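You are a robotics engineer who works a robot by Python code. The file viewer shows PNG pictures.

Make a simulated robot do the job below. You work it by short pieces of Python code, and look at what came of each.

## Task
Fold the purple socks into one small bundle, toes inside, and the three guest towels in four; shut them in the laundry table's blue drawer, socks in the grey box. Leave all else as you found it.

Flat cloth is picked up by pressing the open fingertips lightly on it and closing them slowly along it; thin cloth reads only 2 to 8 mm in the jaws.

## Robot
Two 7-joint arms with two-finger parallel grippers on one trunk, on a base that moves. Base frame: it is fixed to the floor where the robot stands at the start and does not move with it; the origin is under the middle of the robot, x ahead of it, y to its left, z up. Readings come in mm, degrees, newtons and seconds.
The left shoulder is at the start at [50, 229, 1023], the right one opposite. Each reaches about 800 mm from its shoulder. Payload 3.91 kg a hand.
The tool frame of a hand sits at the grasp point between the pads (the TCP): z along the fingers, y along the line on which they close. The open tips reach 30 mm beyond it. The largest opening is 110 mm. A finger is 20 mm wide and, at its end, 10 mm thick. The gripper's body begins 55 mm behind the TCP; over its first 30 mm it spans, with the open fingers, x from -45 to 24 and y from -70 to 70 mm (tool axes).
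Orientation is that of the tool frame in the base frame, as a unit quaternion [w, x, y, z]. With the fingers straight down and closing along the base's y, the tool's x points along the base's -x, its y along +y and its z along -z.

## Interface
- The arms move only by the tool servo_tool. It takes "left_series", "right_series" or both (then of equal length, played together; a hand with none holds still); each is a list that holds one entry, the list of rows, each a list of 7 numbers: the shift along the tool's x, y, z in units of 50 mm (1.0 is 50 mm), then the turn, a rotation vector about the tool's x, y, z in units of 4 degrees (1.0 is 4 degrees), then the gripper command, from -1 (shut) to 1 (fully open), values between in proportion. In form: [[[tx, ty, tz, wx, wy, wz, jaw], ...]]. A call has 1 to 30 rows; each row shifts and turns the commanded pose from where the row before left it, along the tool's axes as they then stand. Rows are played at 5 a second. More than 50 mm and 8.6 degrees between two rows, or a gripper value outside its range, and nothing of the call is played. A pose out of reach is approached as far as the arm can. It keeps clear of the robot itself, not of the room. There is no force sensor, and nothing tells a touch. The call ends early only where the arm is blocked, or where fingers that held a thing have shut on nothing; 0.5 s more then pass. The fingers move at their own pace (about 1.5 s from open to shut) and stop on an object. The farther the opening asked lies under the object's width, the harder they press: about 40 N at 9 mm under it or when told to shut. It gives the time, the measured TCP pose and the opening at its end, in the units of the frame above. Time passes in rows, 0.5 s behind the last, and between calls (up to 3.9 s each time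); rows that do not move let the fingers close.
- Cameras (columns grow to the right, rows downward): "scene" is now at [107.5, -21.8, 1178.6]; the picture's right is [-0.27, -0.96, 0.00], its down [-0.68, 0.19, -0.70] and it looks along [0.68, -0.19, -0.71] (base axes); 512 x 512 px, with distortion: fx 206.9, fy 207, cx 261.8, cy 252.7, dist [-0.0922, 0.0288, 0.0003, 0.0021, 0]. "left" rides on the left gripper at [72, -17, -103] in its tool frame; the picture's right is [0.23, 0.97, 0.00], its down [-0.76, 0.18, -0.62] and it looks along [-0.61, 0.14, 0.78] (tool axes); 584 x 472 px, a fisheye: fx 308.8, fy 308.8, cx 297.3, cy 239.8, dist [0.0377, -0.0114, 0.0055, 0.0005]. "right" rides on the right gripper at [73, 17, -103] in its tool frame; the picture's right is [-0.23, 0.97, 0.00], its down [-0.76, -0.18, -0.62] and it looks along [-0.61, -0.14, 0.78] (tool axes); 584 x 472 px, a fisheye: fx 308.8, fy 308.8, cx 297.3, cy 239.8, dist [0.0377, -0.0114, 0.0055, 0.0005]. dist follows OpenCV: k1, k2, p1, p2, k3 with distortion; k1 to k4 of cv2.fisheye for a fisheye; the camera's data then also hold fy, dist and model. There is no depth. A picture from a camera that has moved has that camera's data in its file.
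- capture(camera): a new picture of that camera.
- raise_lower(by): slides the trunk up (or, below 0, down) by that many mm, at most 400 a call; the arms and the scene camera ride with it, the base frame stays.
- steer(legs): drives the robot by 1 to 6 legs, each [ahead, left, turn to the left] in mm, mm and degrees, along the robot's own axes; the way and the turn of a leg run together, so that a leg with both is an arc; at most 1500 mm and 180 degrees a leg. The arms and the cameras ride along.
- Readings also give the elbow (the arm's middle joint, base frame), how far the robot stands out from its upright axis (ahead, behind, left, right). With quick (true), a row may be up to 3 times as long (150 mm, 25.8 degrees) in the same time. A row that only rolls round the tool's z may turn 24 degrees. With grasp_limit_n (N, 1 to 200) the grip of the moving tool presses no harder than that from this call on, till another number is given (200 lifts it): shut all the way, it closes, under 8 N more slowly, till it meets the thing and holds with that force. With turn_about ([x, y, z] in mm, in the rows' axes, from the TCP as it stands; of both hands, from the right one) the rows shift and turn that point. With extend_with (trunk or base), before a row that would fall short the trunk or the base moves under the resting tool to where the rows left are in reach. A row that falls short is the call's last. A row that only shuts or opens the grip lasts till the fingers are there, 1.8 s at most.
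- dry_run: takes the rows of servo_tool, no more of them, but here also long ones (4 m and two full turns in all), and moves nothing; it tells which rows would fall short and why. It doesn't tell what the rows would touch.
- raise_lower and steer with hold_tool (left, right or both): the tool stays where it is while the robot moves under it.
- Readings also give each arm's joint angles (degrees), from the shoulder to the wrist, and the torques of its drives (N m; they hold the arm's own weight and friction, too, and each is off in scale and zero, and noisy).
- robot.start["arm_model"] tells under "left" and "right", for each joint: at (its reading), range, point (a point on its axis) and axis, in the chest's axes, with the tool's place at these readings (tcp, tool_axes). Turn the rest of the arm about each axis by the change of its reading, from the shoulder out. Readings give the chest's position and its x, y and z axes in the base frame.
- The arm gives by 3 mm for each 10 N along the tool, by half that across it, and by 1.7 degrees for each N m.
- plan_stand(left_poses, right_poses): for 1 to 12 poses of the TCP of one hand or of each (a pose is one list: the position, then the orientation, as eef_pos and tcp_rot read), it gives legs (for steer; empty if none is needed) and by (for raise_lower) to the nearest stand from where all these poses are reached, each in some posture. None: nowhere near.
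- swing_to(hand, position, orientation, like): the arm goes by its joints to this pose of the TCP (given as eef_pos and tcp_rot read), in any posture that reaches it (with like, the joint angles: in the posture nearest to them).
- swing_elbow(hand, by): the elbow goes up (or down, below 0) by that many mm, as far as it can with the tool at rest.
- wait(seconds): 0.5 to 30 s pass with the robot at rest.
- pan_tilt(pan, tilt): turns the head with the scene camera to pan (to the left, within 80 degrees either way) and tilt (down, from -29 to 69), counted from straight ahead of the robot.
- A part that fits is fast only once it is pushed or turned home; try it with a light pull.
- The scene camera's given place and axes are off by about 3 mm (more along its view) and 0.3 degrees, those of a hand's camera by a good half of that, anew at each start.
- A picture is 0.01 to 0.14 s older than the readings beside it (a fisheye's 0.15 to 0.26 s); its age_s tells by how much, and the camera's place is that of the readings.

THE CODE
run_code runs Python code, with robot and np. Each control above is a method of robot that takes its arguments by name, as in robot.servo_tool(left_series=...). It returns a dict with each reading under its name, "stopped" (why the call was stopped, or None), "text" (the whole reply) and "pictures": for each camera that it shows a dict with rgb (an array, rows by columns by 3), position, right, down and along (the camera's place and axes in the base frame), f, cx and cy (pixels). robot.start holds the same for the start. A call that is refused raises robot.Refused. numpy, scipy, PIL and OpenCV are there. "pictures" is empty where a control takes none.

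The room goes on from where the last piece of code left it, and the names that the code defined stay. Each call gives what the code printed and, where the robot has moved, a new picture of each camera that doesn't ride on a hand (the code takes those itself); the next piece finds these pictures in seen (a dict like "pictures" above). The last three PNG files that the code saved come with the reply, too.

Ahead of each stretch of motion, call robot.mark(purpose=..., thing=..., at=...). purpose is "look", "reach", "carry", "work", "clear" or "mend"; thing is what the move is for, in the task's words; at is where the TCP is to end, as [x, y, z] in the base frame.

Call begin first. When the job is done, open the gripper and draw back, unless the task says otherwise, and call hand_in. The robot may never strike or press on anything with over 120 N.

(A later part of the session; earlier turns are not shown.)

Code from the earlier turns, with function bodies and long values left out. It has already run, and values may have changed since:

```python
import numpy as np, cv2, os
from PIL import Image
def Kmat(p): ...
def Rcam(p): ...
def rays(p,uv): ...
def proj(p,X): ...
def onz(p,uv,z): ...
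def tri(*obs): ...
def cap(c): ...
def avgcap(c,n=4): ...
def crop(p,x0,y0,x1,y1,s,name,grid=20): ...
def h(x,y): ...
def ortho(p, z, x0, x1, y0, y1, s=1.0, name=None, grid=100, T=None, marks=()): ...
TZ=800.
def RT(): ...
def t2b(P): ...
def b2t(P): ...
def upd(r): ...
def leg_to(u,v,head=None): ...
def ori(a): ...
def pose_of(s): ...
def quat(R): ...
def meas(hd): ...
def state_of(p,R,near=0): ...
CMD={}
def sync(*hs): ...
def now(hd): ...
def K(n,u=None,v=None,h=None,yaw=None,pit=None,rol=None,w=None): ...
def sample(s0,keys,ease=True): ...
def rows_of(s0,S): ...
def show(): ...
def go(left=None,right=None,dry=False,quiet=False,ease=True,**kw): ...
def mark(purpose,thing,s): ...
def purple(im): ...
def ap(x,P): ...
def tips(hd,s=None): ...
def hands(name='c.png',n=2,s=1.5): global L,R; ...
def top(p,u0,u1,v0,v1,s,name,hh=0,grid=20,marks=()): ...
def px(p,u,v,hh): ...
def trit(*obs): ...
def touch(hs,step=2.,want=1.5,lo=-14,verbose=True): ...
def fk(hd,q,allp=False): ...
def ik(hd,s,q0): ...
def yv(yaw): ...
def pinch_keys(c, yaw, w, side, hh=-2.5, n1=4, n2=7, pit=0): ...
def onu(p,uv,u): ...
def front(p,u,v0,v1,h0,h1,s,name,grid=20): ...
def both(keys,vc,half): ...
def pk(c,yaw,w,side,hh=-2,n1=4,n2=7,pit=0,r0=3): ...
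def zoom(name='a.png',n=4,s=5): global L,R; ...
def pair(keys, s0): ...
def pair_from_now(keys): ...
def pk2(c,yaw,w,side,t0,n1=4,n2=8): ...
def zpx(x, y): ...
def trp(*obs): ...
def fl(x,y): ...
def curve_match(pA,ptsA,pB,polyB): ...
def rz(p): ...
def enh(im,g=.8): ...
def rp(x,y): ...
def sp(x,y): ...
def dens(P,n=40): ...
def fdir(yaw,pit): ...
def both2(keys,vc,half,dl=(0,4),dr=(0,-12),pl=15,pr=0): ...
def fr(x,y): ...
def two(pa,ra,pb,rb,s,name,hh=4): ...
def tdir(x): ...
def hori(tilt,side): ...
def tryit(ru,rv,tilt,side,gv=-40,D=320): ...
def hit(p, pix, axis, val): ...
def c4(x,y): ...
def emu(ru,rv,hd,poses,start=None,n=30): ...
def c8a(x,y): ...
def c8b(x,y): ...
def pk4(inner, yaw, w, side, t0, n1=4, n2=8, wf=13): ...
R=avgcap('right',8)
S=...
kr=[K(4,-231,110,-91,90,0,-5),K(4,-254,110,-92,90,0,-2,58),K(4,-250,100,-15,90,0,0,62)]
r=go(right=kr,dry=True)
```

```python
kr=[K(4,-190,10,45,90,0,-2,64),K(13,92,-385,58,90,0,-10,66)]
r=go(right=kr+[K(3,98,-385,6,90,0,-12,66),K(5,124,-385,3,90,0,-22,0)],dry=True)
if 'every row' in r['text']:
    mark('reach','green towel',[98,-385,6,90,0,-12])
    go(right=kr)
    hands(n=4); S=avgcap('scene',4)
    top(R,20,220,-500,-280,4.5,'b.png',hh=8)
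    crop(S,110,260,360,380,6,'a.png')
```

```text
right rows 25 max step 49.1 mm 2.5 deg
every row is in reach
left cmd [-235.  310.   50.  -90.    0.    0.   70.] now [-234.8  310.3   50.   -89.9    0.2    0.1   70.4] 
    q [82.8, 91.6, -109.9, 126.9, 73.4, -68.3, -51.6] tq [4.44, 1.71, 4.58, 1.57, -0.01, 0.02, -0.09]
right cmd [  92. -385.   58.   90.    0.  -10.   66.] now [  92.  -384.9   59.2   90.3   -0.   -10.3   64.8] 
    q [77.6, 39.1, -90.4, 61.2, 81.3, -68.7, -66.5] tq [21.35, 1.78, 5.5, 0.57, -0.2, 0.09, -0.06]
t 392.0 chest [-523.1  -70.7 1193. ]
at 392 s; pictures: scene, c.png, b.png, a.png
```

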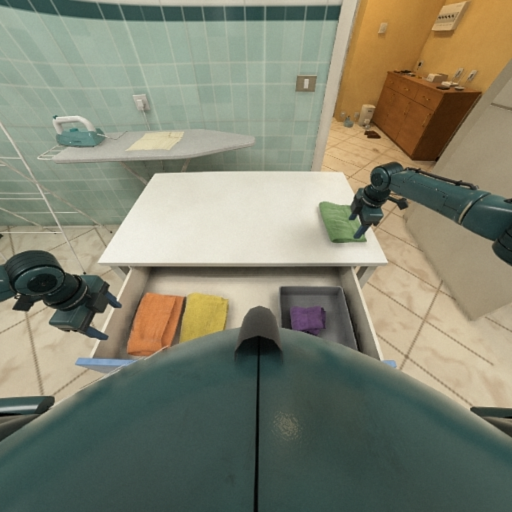

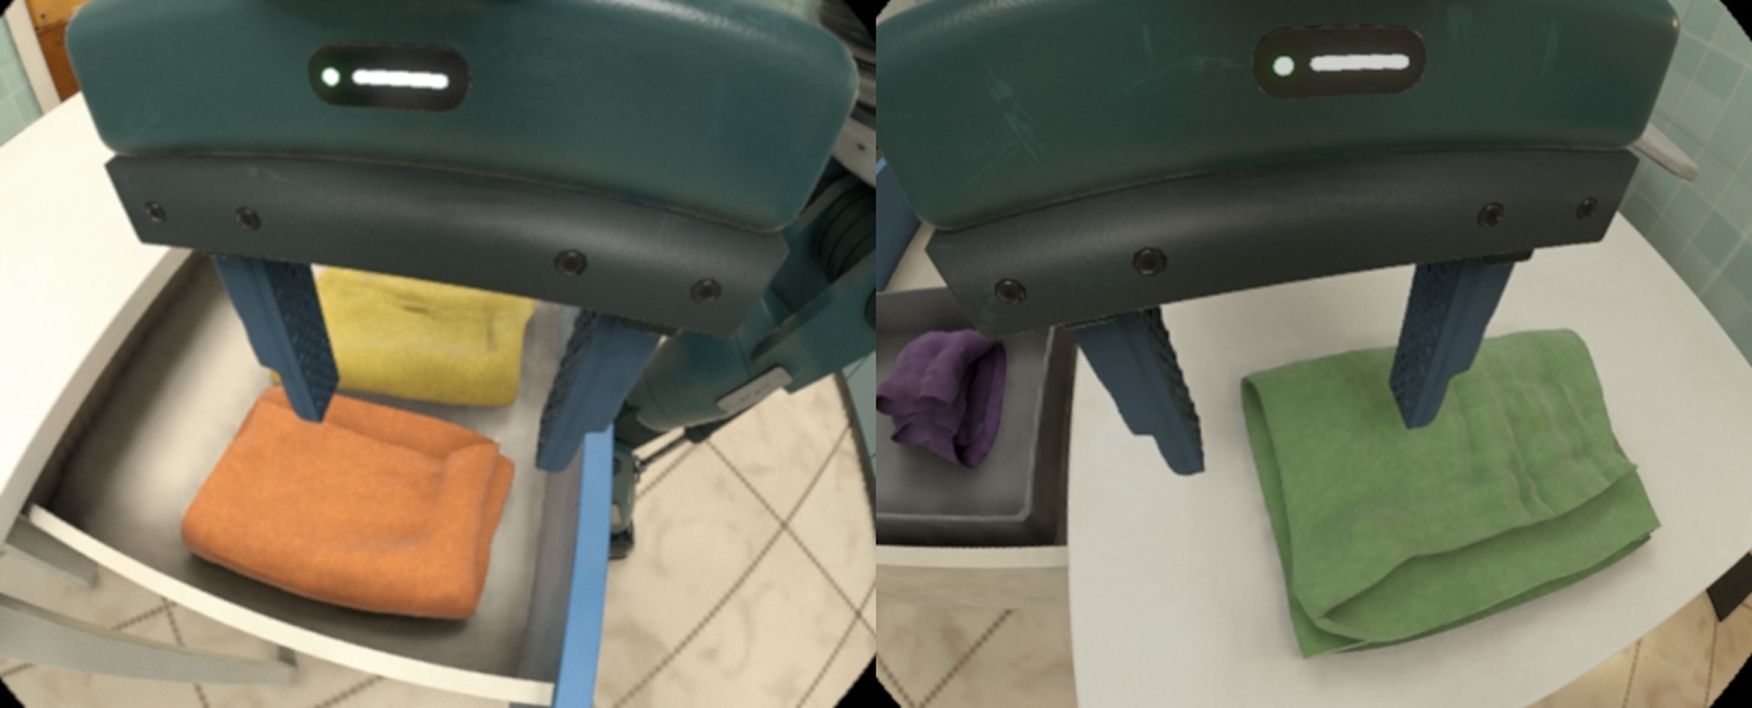

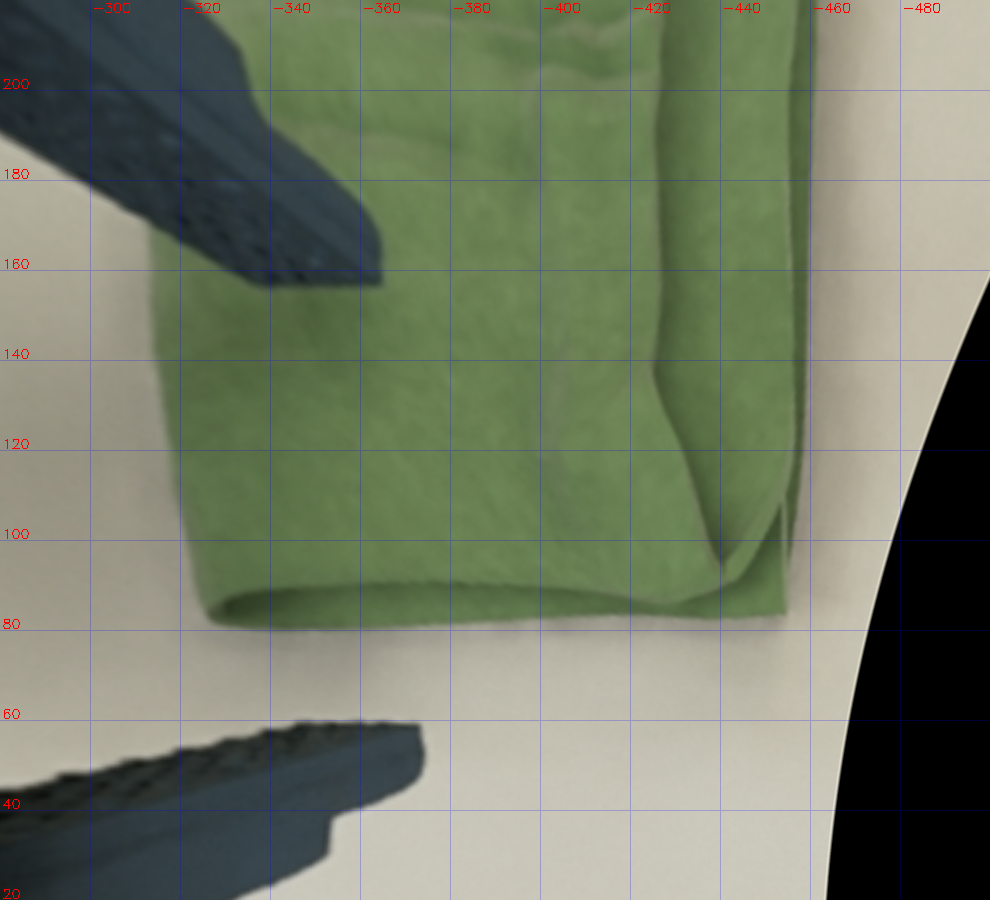

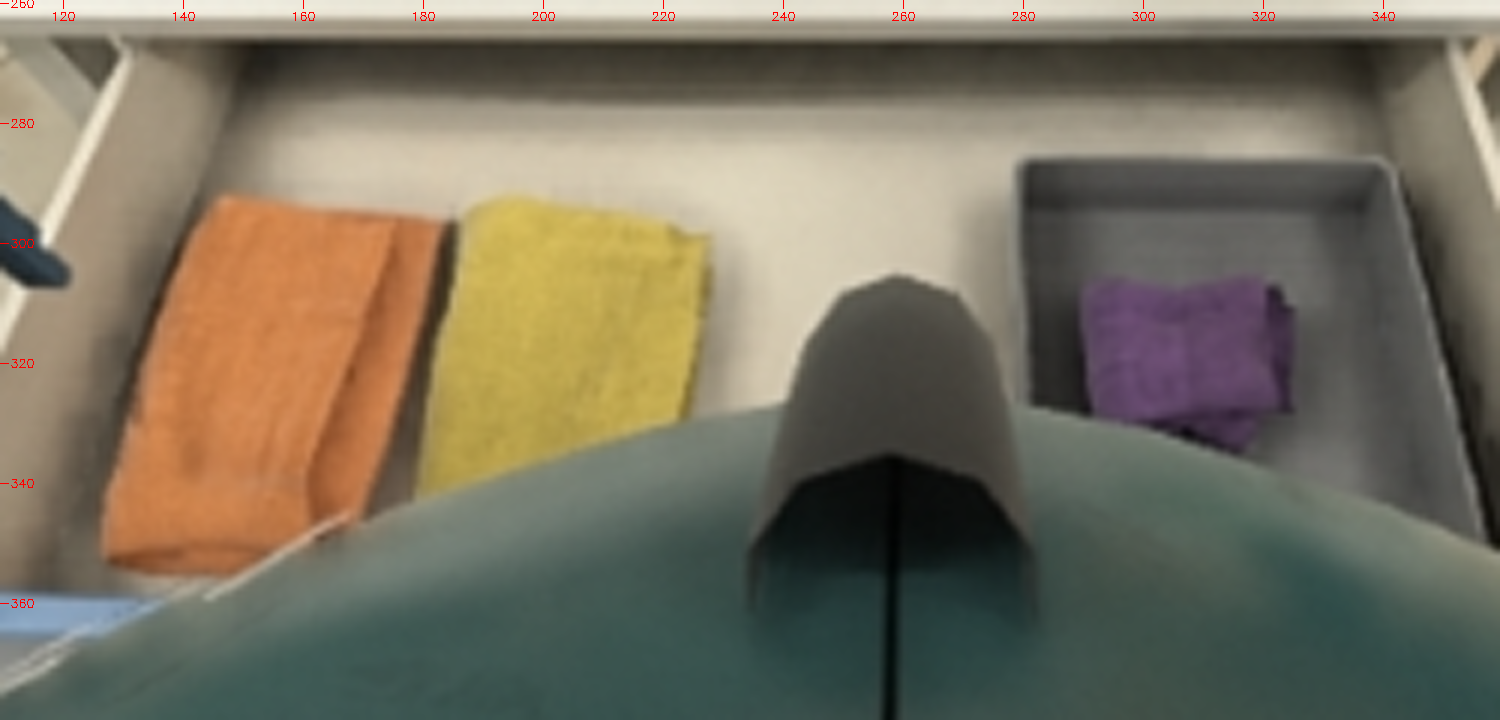

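```python
kr=pk4((131,-391),90,58,-1,0.8)
r=go(right=kr,dry=True)
if 'every row' in r['text']:
    mark('reach','green towel',[125,-391,3,90,0,-22])
    go(right=kr)
    zoom('a.png')
    w=now('right')[6]
    if w>5.5:
        mark('carry','green towel into the drawer',[120,-368,110,90,0,-20])
        go(right=[K(3,124,-388,35),K(4,120,-368,110,90,0,-20)])
    hands(n=3); S=avgcap('scene',3)
    crop(S,280,160,430,280,7,'b.png')
```

```text
right rows 14 max step 18.2 mm 1.6 deg
every row is in reach
left cmd [-235.  310.   50.  -90.    0.    0.   70.] now [-235.2  310.6   50.   -89.9    0.2    0.1   70.4] 
    q [82.8, 91.6, -109.9, 126.9, 73.4, -68.3, -51.6] tq [4.24, 1.76, 4.43, 1.39, -0.04, 0.02, -0.1]
right cmd [ 125.  -391.     2.2   90.     0.   -22.     0. ] now [ 126.1 -391.3    6.8   89.9   -0.   -22.8   10.5] 
    q [70.1, 37.8, -89.6, 57.5, 72.6, -50.7, -64.1] tq [16.6, 1.69, 3.29, 0.46, -0.06, 0.0, -0.11]
t 395.1 chest [-524.   -70.1 1193.1]
left cmd [-235.  310.   50.  -90.    0.    0.   70.] now [-234.7  310.3   50.   -89.9    0.3    0.    70.4] 
    q [82.9, 91.6, -109.9, 126.9, 73.4, -68.4, -51.6] tq [4.34, 1.4, 4.31, 1.68, -0.02, 0.02, -0.11]
right cmd [ 120. -368.  110.   90.    0.  -20.    0.] now [ 120.9 -367.8  111.1   89.9   -0.1  -20.4    9.3] 
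    q [80.9, 41.0, -88.5, 68.4, 75.0, -65.4, -59.6] tq [21.54, 0.55, 6.02, 0.05, -0.17, 0.2, -0.15]
t 397.1 chest [-523.   -70.8 1192.7]
at 397 s; pictures: scene, a.png, c.png, b.png
```

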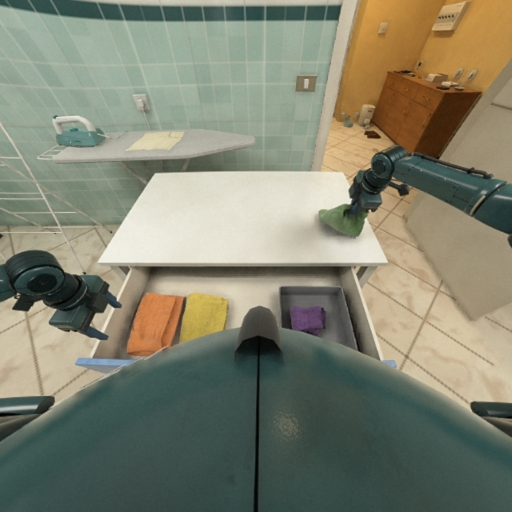

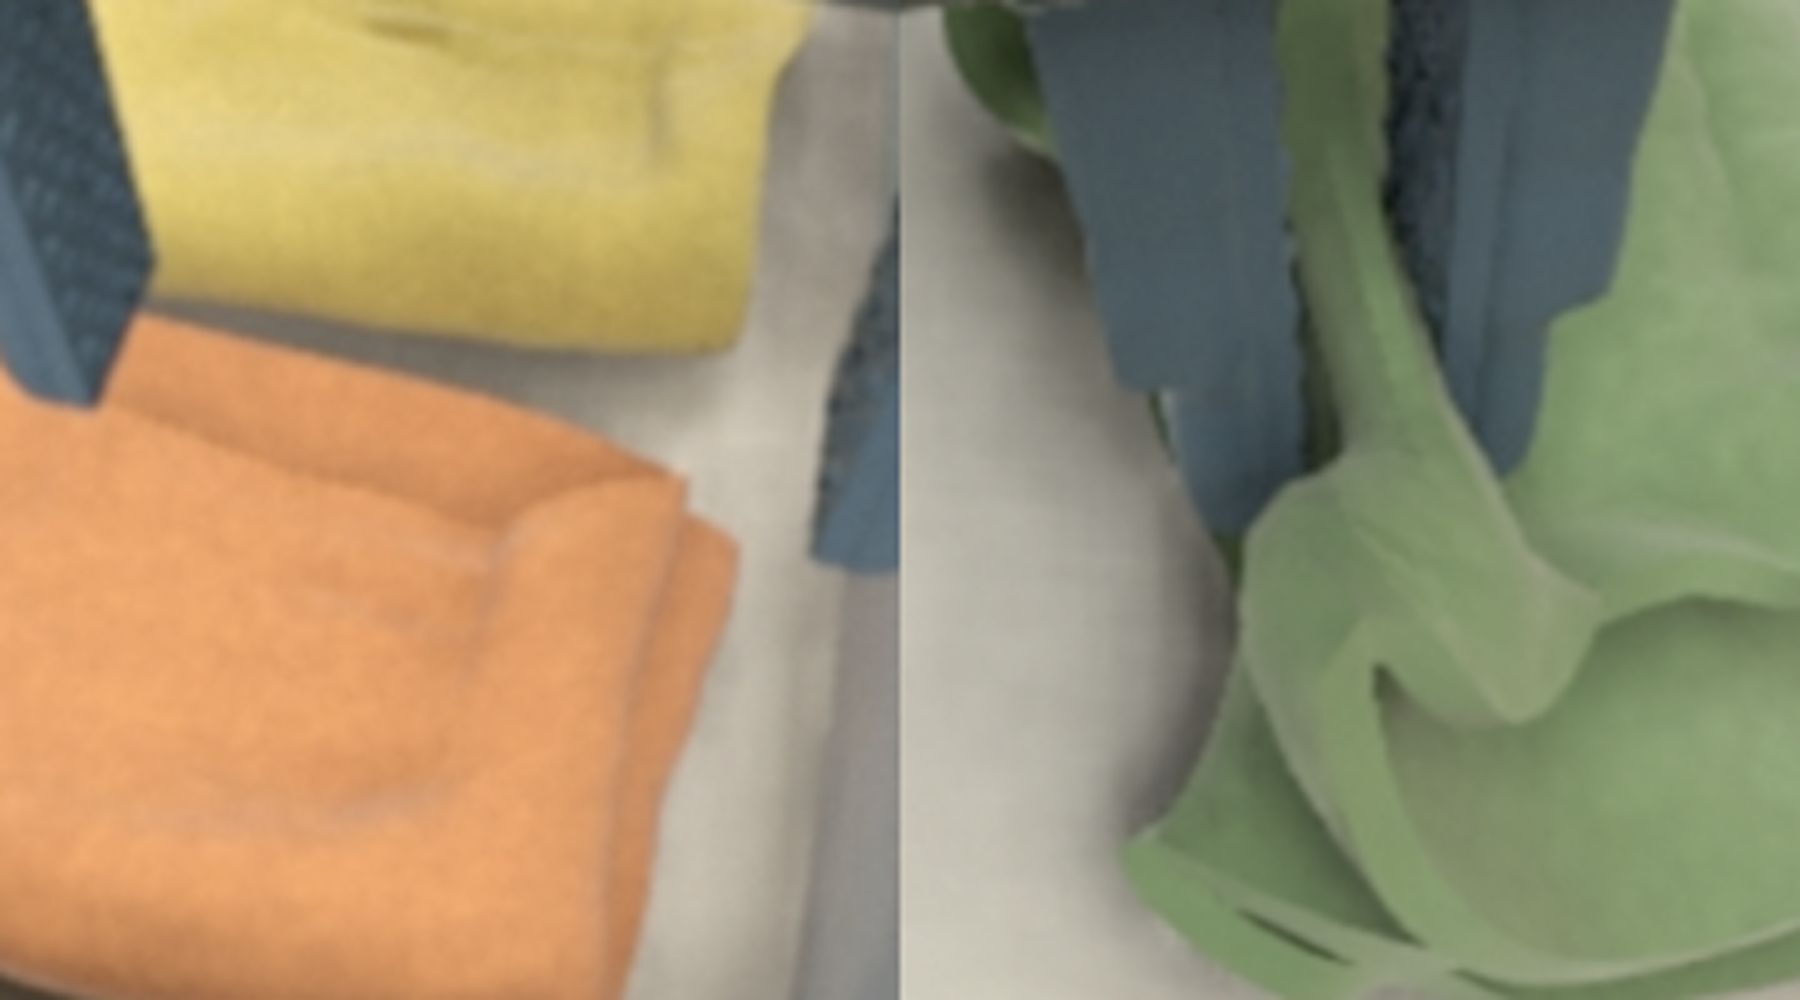

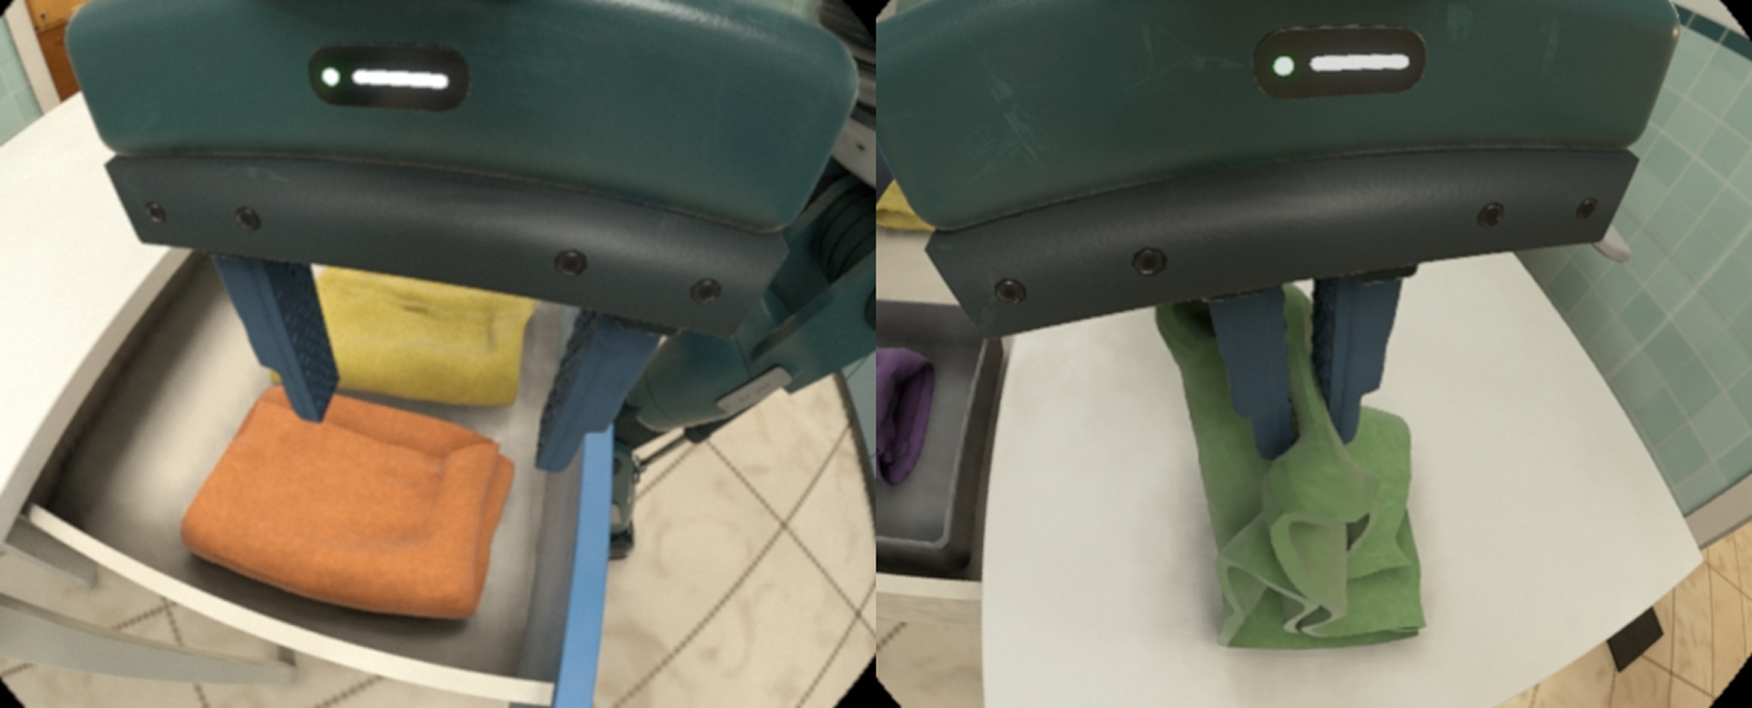

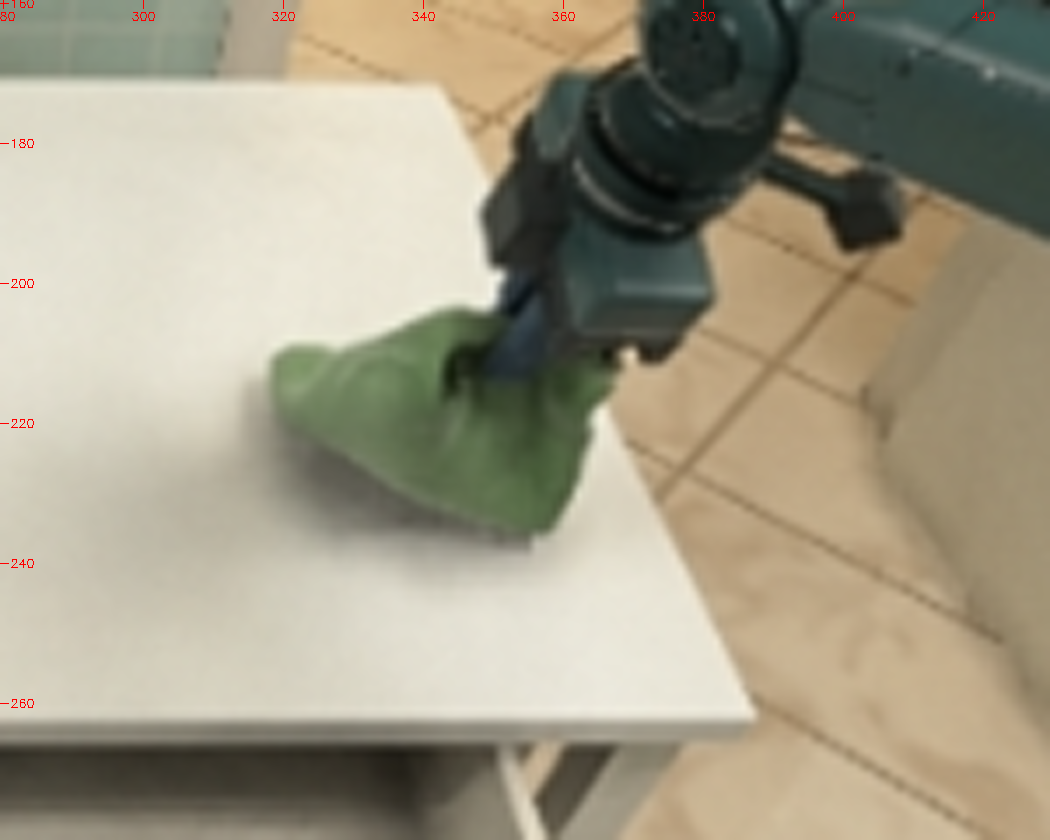

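```python
kr=[K(4,105,-315,204,90,0,-22),K(9,-58,-51,200,90,0,-24)]
rest=[K(4,-66,-51,84),K(3,-108,-51,30,90,0,-22),K(3,-190,-51,-42,90,0,-14),K(2,-231,-51,-92,90,0,-5),K(2,-254,-51,-93,90,0,-2),K(2,-245,-60,-15,90,0,0)]
r=robot.dry_run(right_series=[rows_of(CMD['right'],sample(CMD['right'],kr+rest)).tolist()]); print(r['text'])
if 'every row' in r['text']:
    mark('carry','green towel into the drawer',[-58,-51,200,90,0,-24])
    go(right=kr)
    S=avgcap('scene',2); hands(n=2); S=avgcap('scene',2)
    crop(S,170,170,340,340,6,'a.png')
```

```text
every row is in reach
left cmd [-235.  310.   50.  -90.    0.    0.   70.] now [-234.7  310.3   50.1  -89.9    0.2    0.1   70.4] 
    q [82.7, 91.6, -109.7, 126.9, 73.4, -68.3, -51.6] tq [4.05, 1.63, 4.41, 1.0, -0.07, 0.08, -0.05]
right cmd [-58. -51. 200.  90.   0. -24.   0.] now [-58.3 -50.1 198.7  89.9  -0.2 -23.9   9.3] 
    q [91.3, 12.9, -90.1, 103.1, 67.4, -90.2, 0.2] tq [18.46, 0.4, 6.63, -0.52, -0.45, -0.08, -0.17]
t 400.4 chest [-523.   -70.8 1193.1]
at 402 s; pictures: scene, c.png, a.png
```

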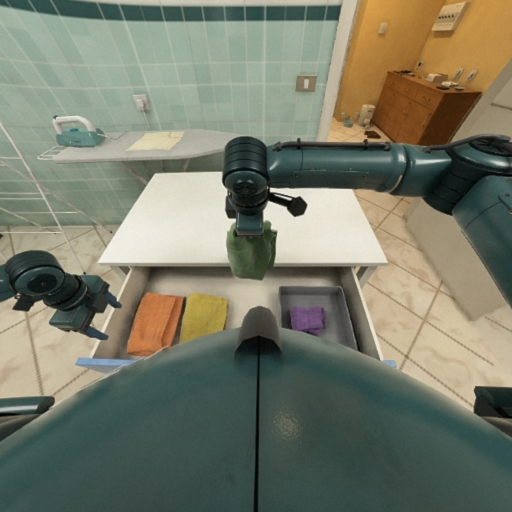

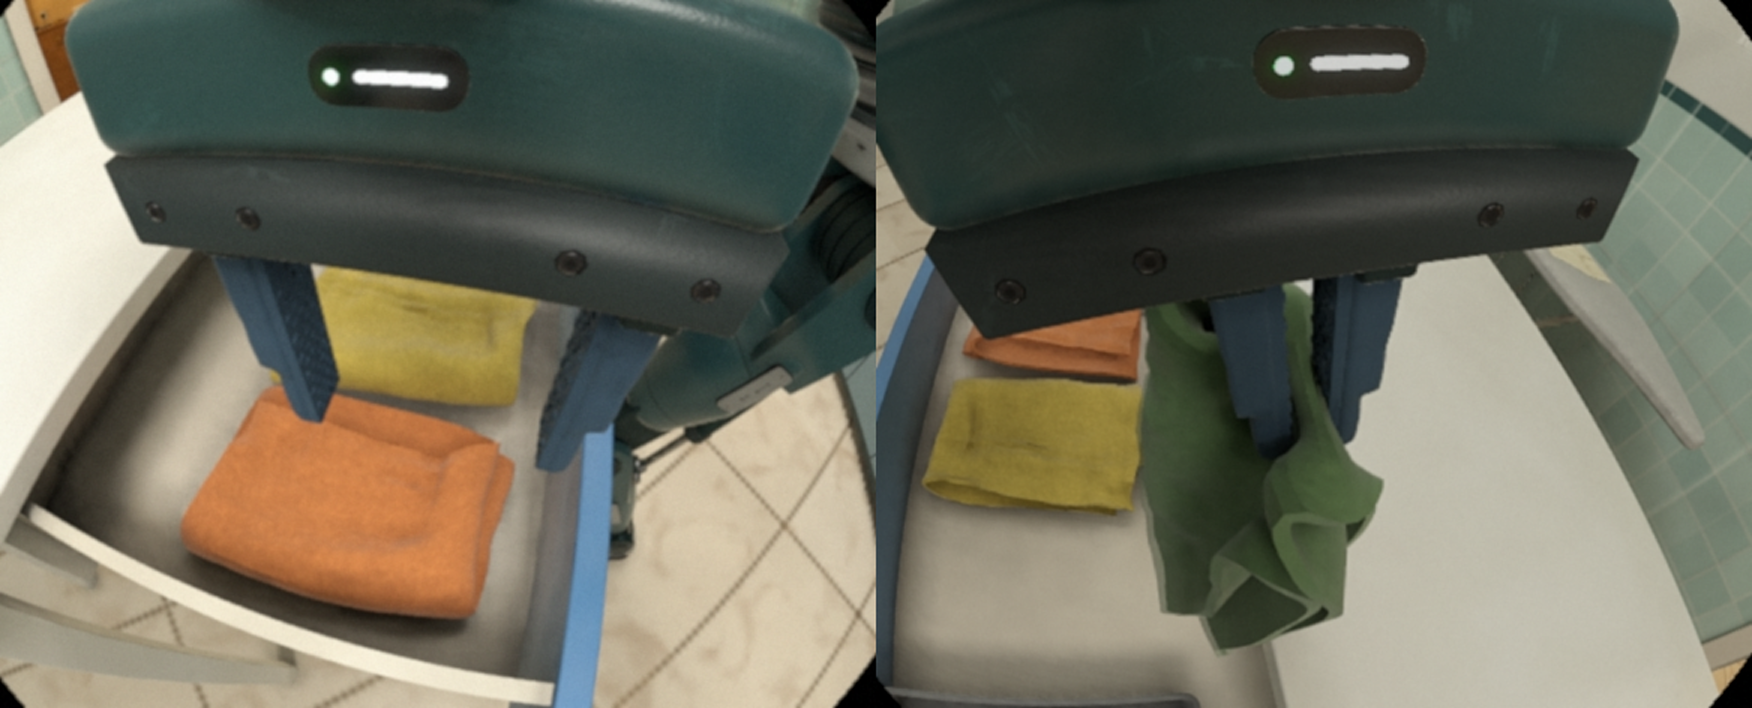

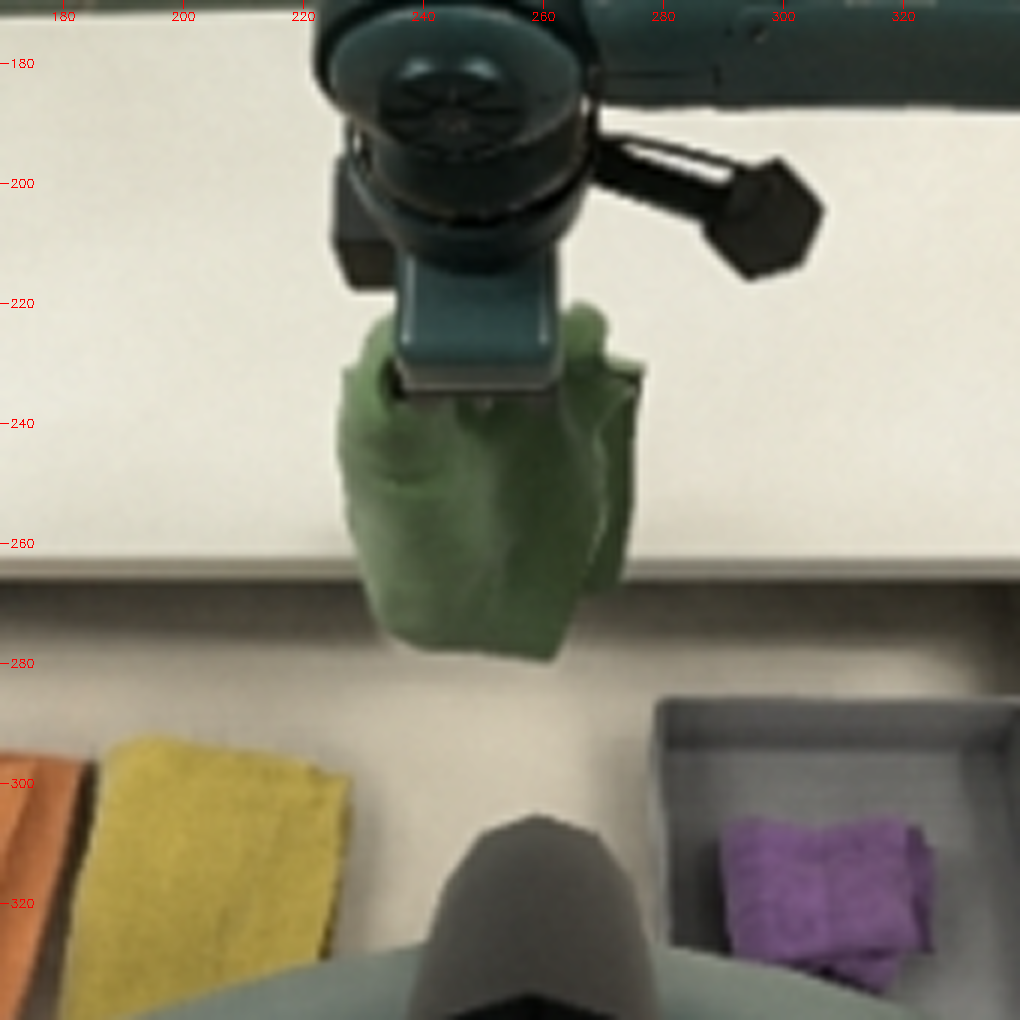

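```python
kr=[K(5,-62,-51,86,90,0,-24),K(3,-108,-51,32,90,0,-22),K(4,-190,-51,-38,90,0,-14)]
mark('carry','green towel into the drawer',[-231,-51,-91,90,0,-5])
go(right=kr)
hands(n=3)
top(R,-320,0,-170,80,3,'b.png',hh=-122)
a=cv2.resize(np.ascontiguousarray(R['rgb'][::-1,::-1][180:460,150:450]),None,fx=4,fy=4,interpolation=cv2.INTER_CUBIC)
Image.fromarray(enh(a)).save('a.png')
```

```text
left cmd [-235.  310.   50.  -90.    0.    0.   70.] now [-234.8  310.4   49.9  -89.9    0.2    0.1   70.4] 
    q [82.7, 91.6, -109.7, 126.9, 73.4, -68.4, -51.6] tq [4.29, 1.76, 4.56, 1.61, -0.05, 0.03, -0.13]
right cmd [-190.  -51.  -38.   90.    0.  -14.    0.] now [-188.5  -52.   -38.7   90.1   -0.1  -14.2    9. ] 
    q [66.0, 10.2, -109.6, 105.2, 45.9, -78.8, 16.3] tq [15.39, -1.54, 5.45, 3.45, -0.07, -0.12, -0.17]
t 405.3 chest [-523.1  -70.9 1192.6]
at 405 s; pictures: scene, c.png, b.png, a.png
```

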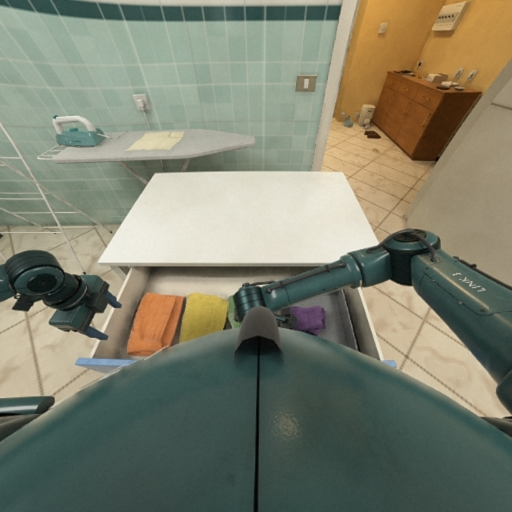

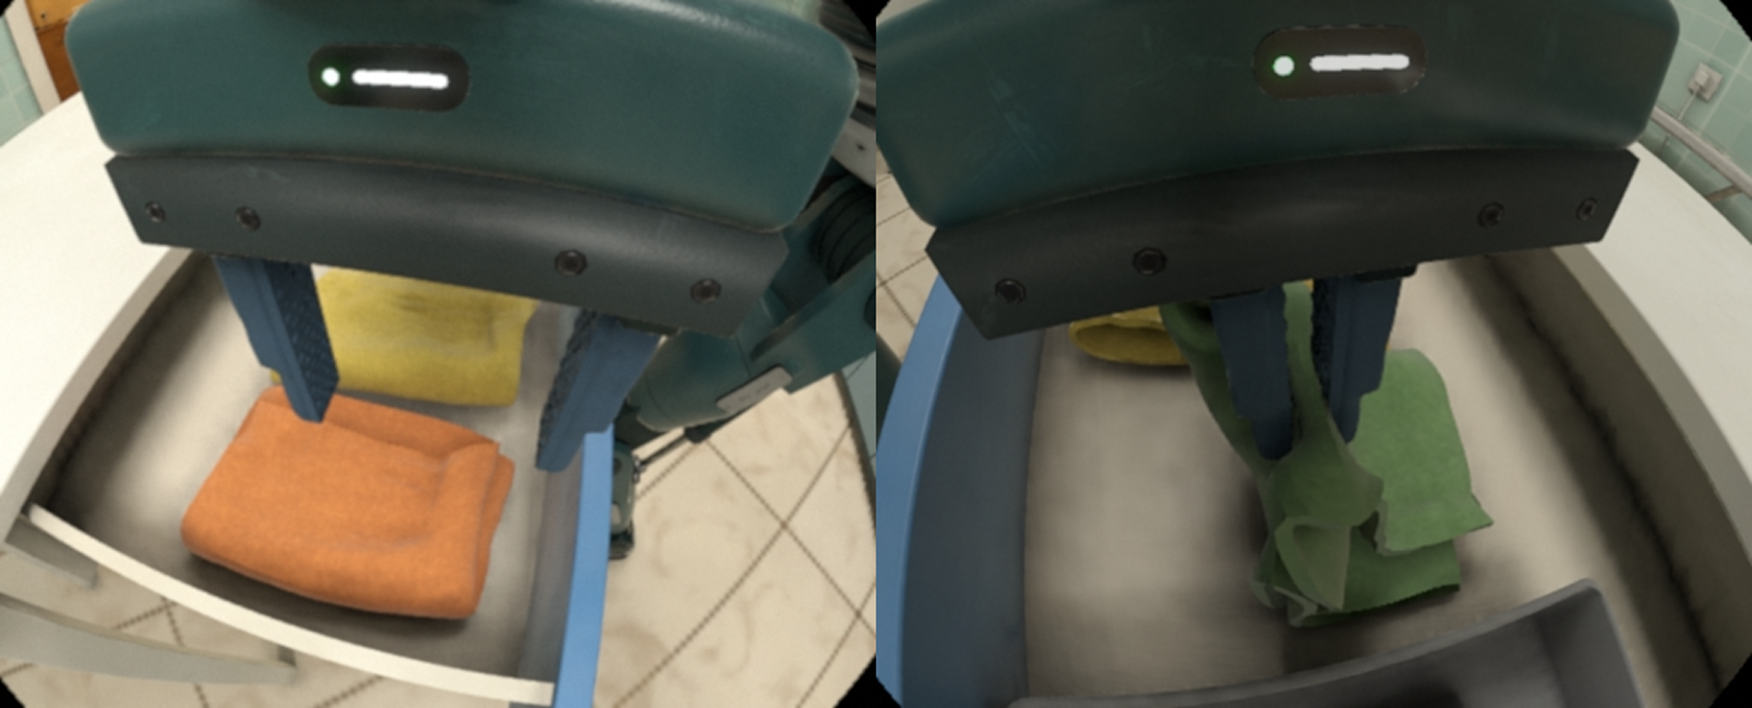

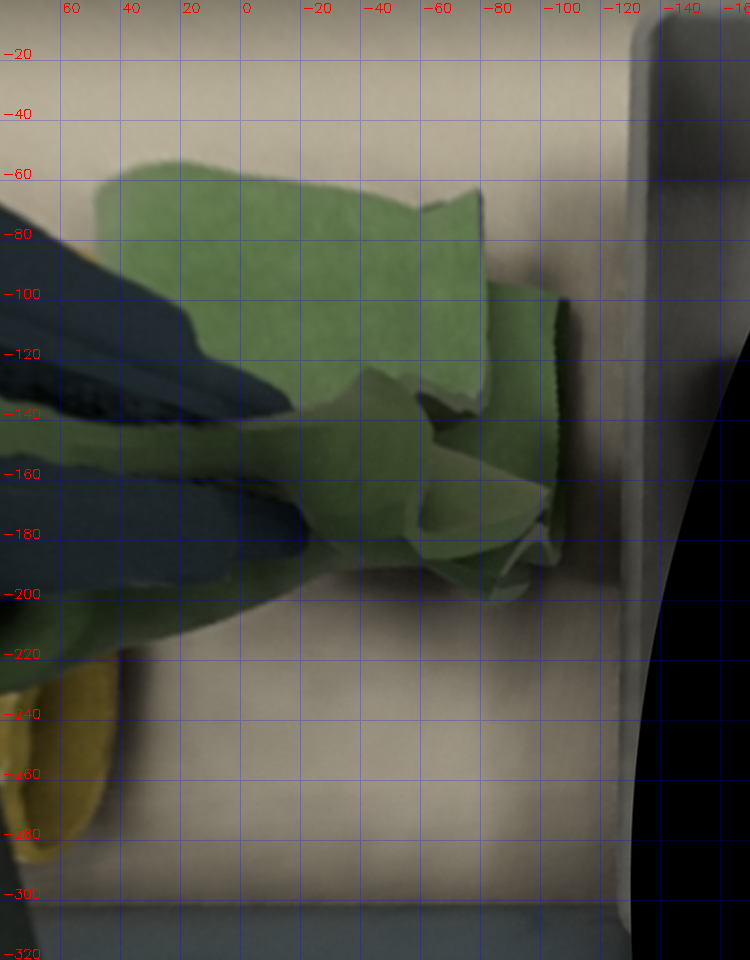

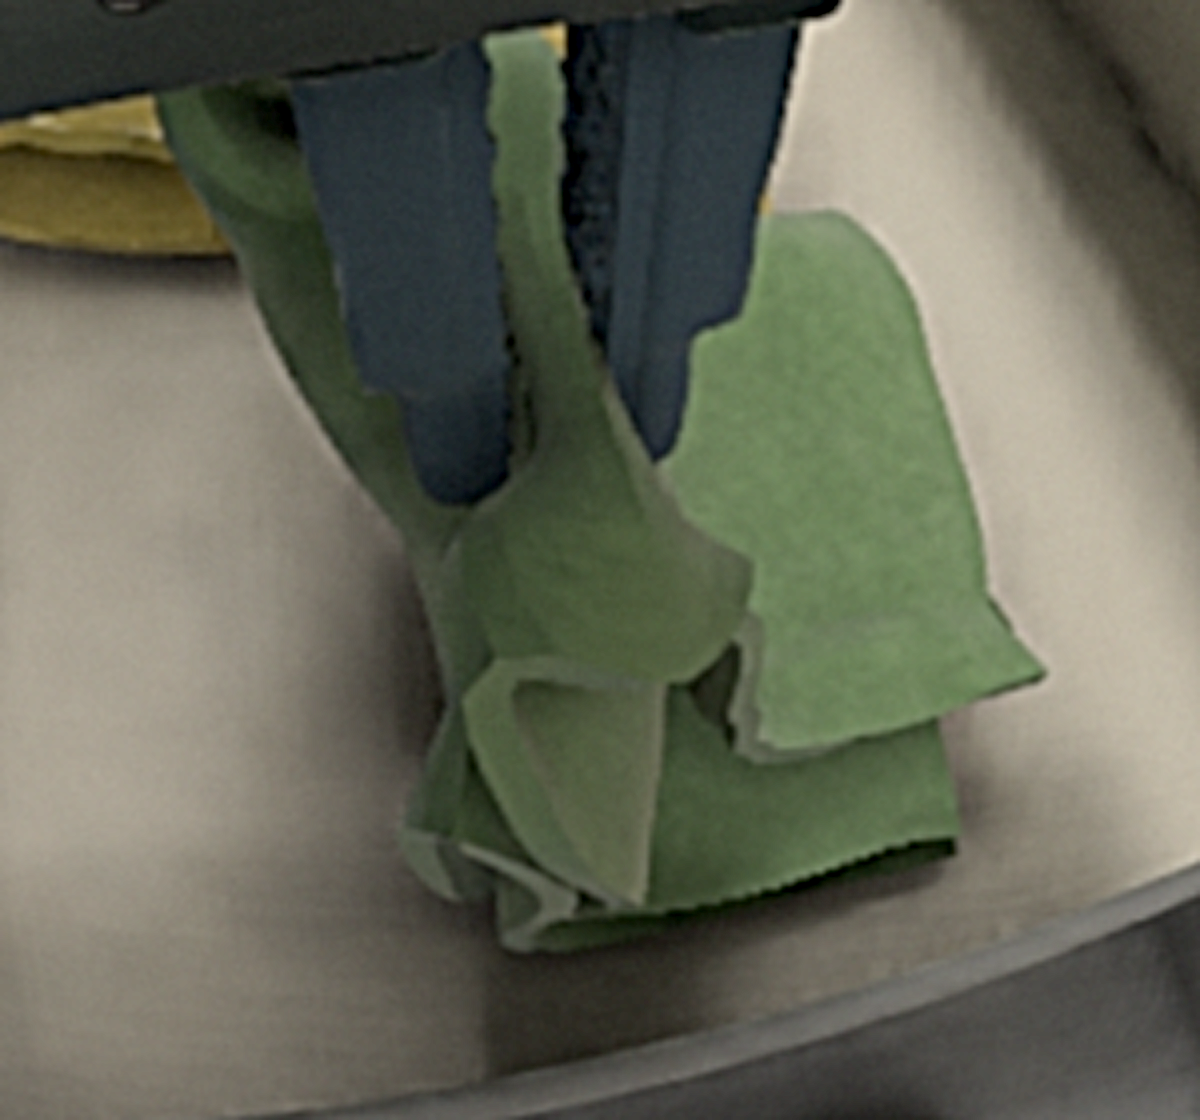

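```python
kr=[K(4,-232,-56,-91,90,0,-5),K(4,-255,-56,-92,90,0,-2,58),K(4,-250,-66,-12,90,0,0,62)]
r=go(right=kr,dry=True)
if 'every row' in r['text']:
    mark('carry','green towel into the drawer',[-232,-56,-91,90,0,-5])
    go(right=kr[:1],quiet=True)
    mark('clear','green towel',[-250,-66,-12,90,0,0])
    go(right=kr[1:])
    hands(n=4)
    top(R,-320,0,-170,80,3,'b.png',hh=-118)
    a=cv2.resize(np.ascontiguousarray(R['rgb'][::-1,::-1][150:460,190:520]),None,fx=4,fy=4,interpolation=cv2.INTER_CUBIC)
    Image.fromarray(enh(a)).save('a.png')
```

```text
right rows 12 max step 27.3 mm 2.7 deg
every row is in reach
left cmd [-235.  310.   50.  -90.    0.    0.   70.] now [-234.8  310.3   49.9  -89.9    0.3    0.    70.4] 
    q [82.6, 91.6, -109.7, 126.8, 73.3, -68.2, -51.6] tq [4.52, 1.86, 4.66, 1.53, -0.02, 0.02, -0.08]
right cmd [-250.  -66.  -12.   90.    0.    0.   62.] now [-249.4  -67.4  -12.8   90.1   -0.4   -0.3   62. ] 
    q [66.1, 14.1, -105.2, 112.5, 60.0, -81.3, 14.0] tq [13.8, -2.15, 4.94, 2.8, -0.08, -0.14, -0.12]
t 408.8 chest [-523.1  -70.6 1193.6]
at 409 s; pictures: scene, c.png, b.png, a.png
```

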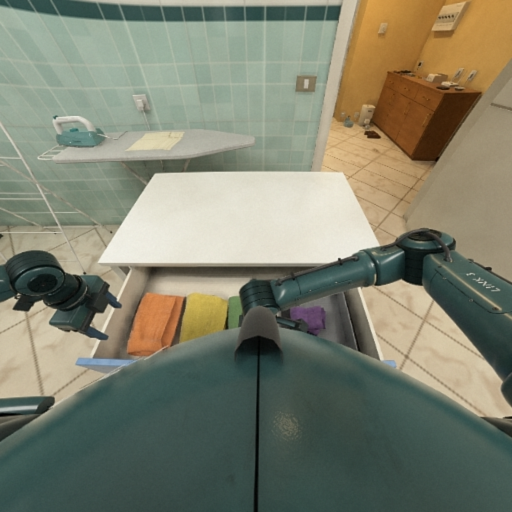

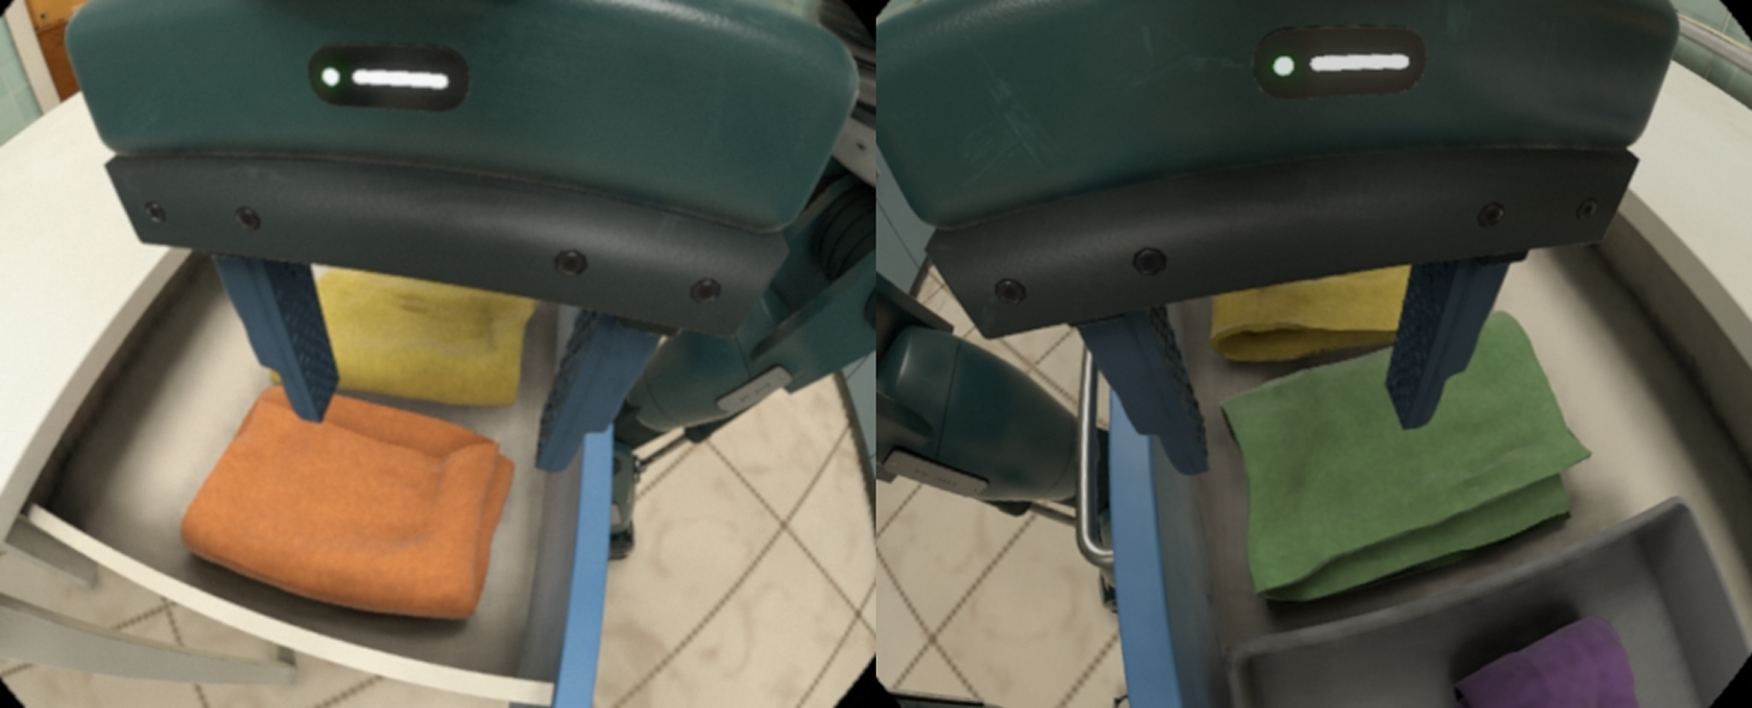

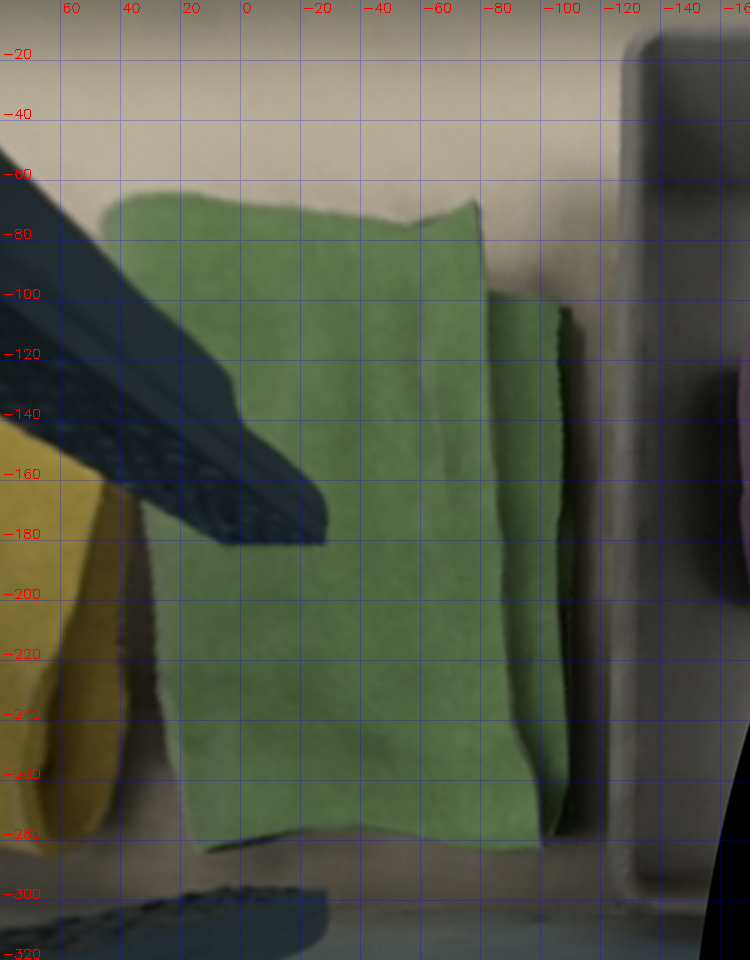

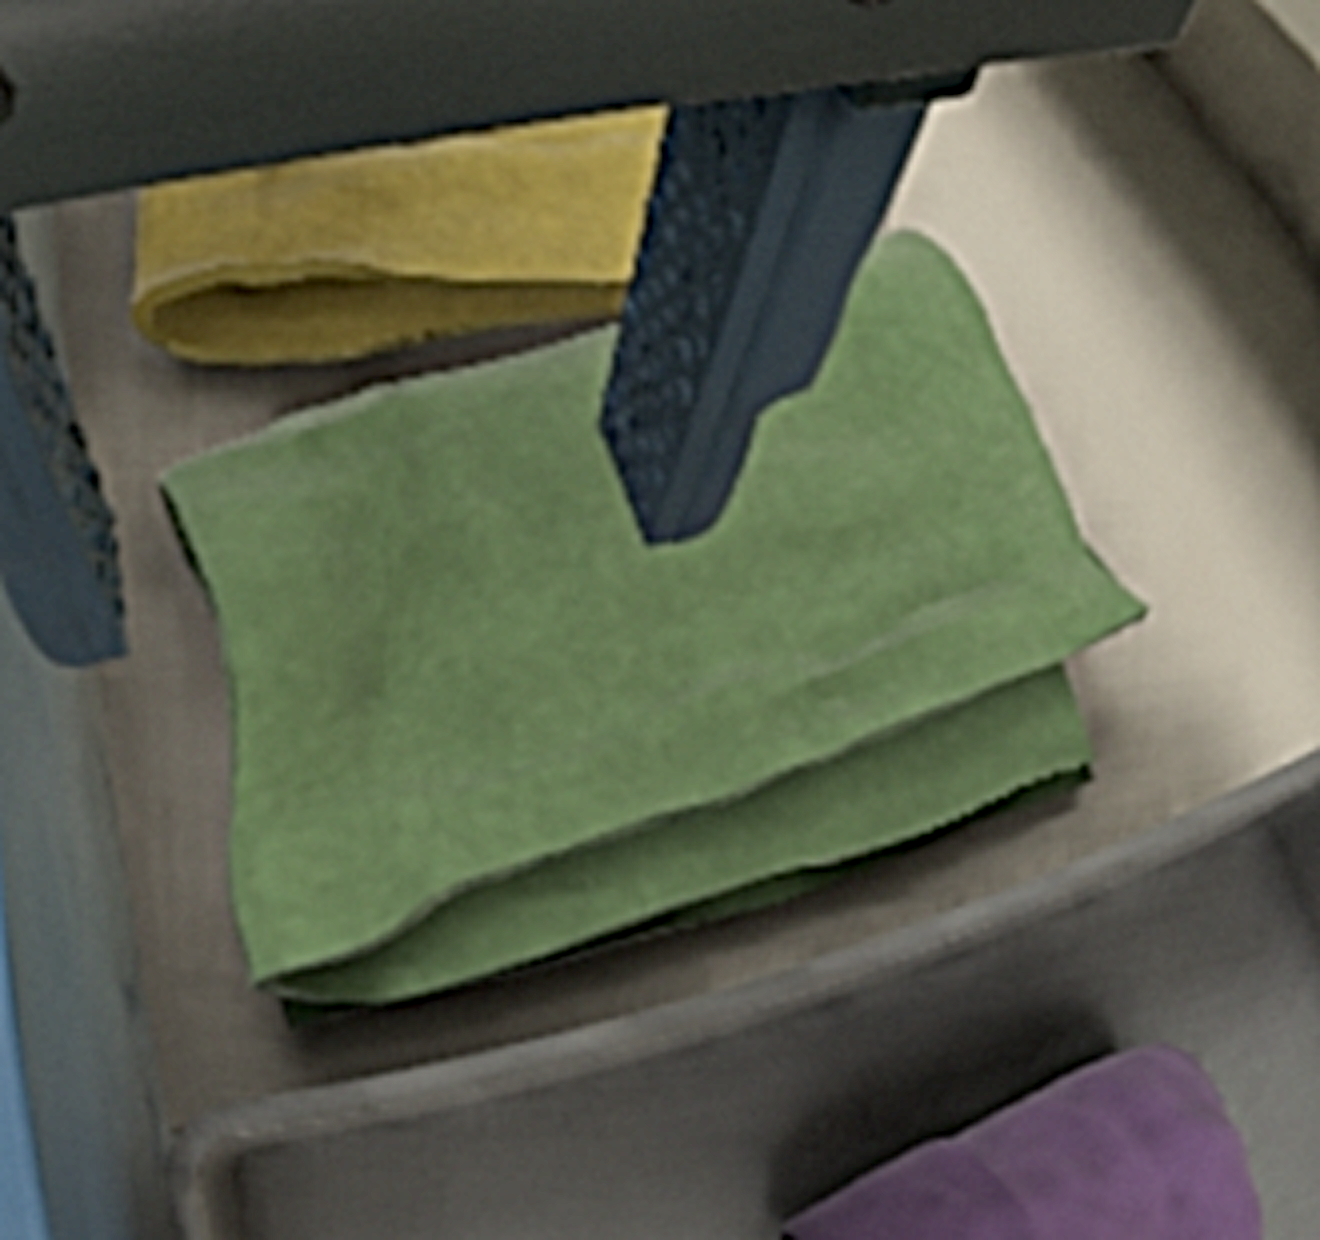

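```python
R=avgcap('right',12)
im=R['rgb'][::-1,::-1][270:380,380:500].astype(float)
im=np.clip(255*(im/160)**.6,0,255).astype(np.uint8)
a=cv2.resize(np.ascontiguousarray(im),None,fx=10,fy=10,interpolation=cv2.INTER_CUBIC)
Image.fromarray(enh(a,1.0)).save('a.png')
im=R['rgb'][::-1,::-1][330:420,240:400].astype(float)
im=np.clip(255*(im/160)**.6,0,255).astype(np.uint8)
a=cv2.resize(np.ascontiguousarray(im),None,fx=9,fy=9,interpolation=cv2.INTER_CUBIC)
Image.fromarray(enh(a,1.0)).save('b.png')
print(b2t(R['position'])-[0,0,TZ])
for hh in (-132,-122,-112,-102):
    print(hh,'third far',hit(R,fr(1571,510),2,hh).round(0),'bottom far',hit(R,fr(1571,517),2,hh).round(0),'bottom near',hit(R,fr(1270,602),2,hh).round(0),'top far',hit(R,fr(1591,455),2,hh).round(0),'top near',hit(R,fr(1256,593),2,hh).round(0))
```

```text
[-268.  -138.6  121.7]
-132 third far [ -90. -105. -132.] bottom far [ -93. -109. -132.] bottom near [-277. -105. -132.] top far [ -56.  -76. -132.] top near [-283.  -99. -132.]
-122 third far [ -97. -106. -122.] bottom far [ -99. -110. -122.] bottom near [-277. -106. -122.] top far [ -64.  -79. -122.] top near [-283. -100. -122.]
-112 third far [-104. -108. -112.] bottom far [-106. -111. -112.] bottom near [-276. -108. -112.] top far [ -73.  -81. -112.] top near [-282. -102. -112.]
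-102 third far [-111. -109. -102.] bottom far [-113. -113. -102.] bottom near [-276. -109. -102.] top far [ -81.  -83. -102.] top near [-281. -103. -102.]
at 409 s; pictures: a.png, b.png
```

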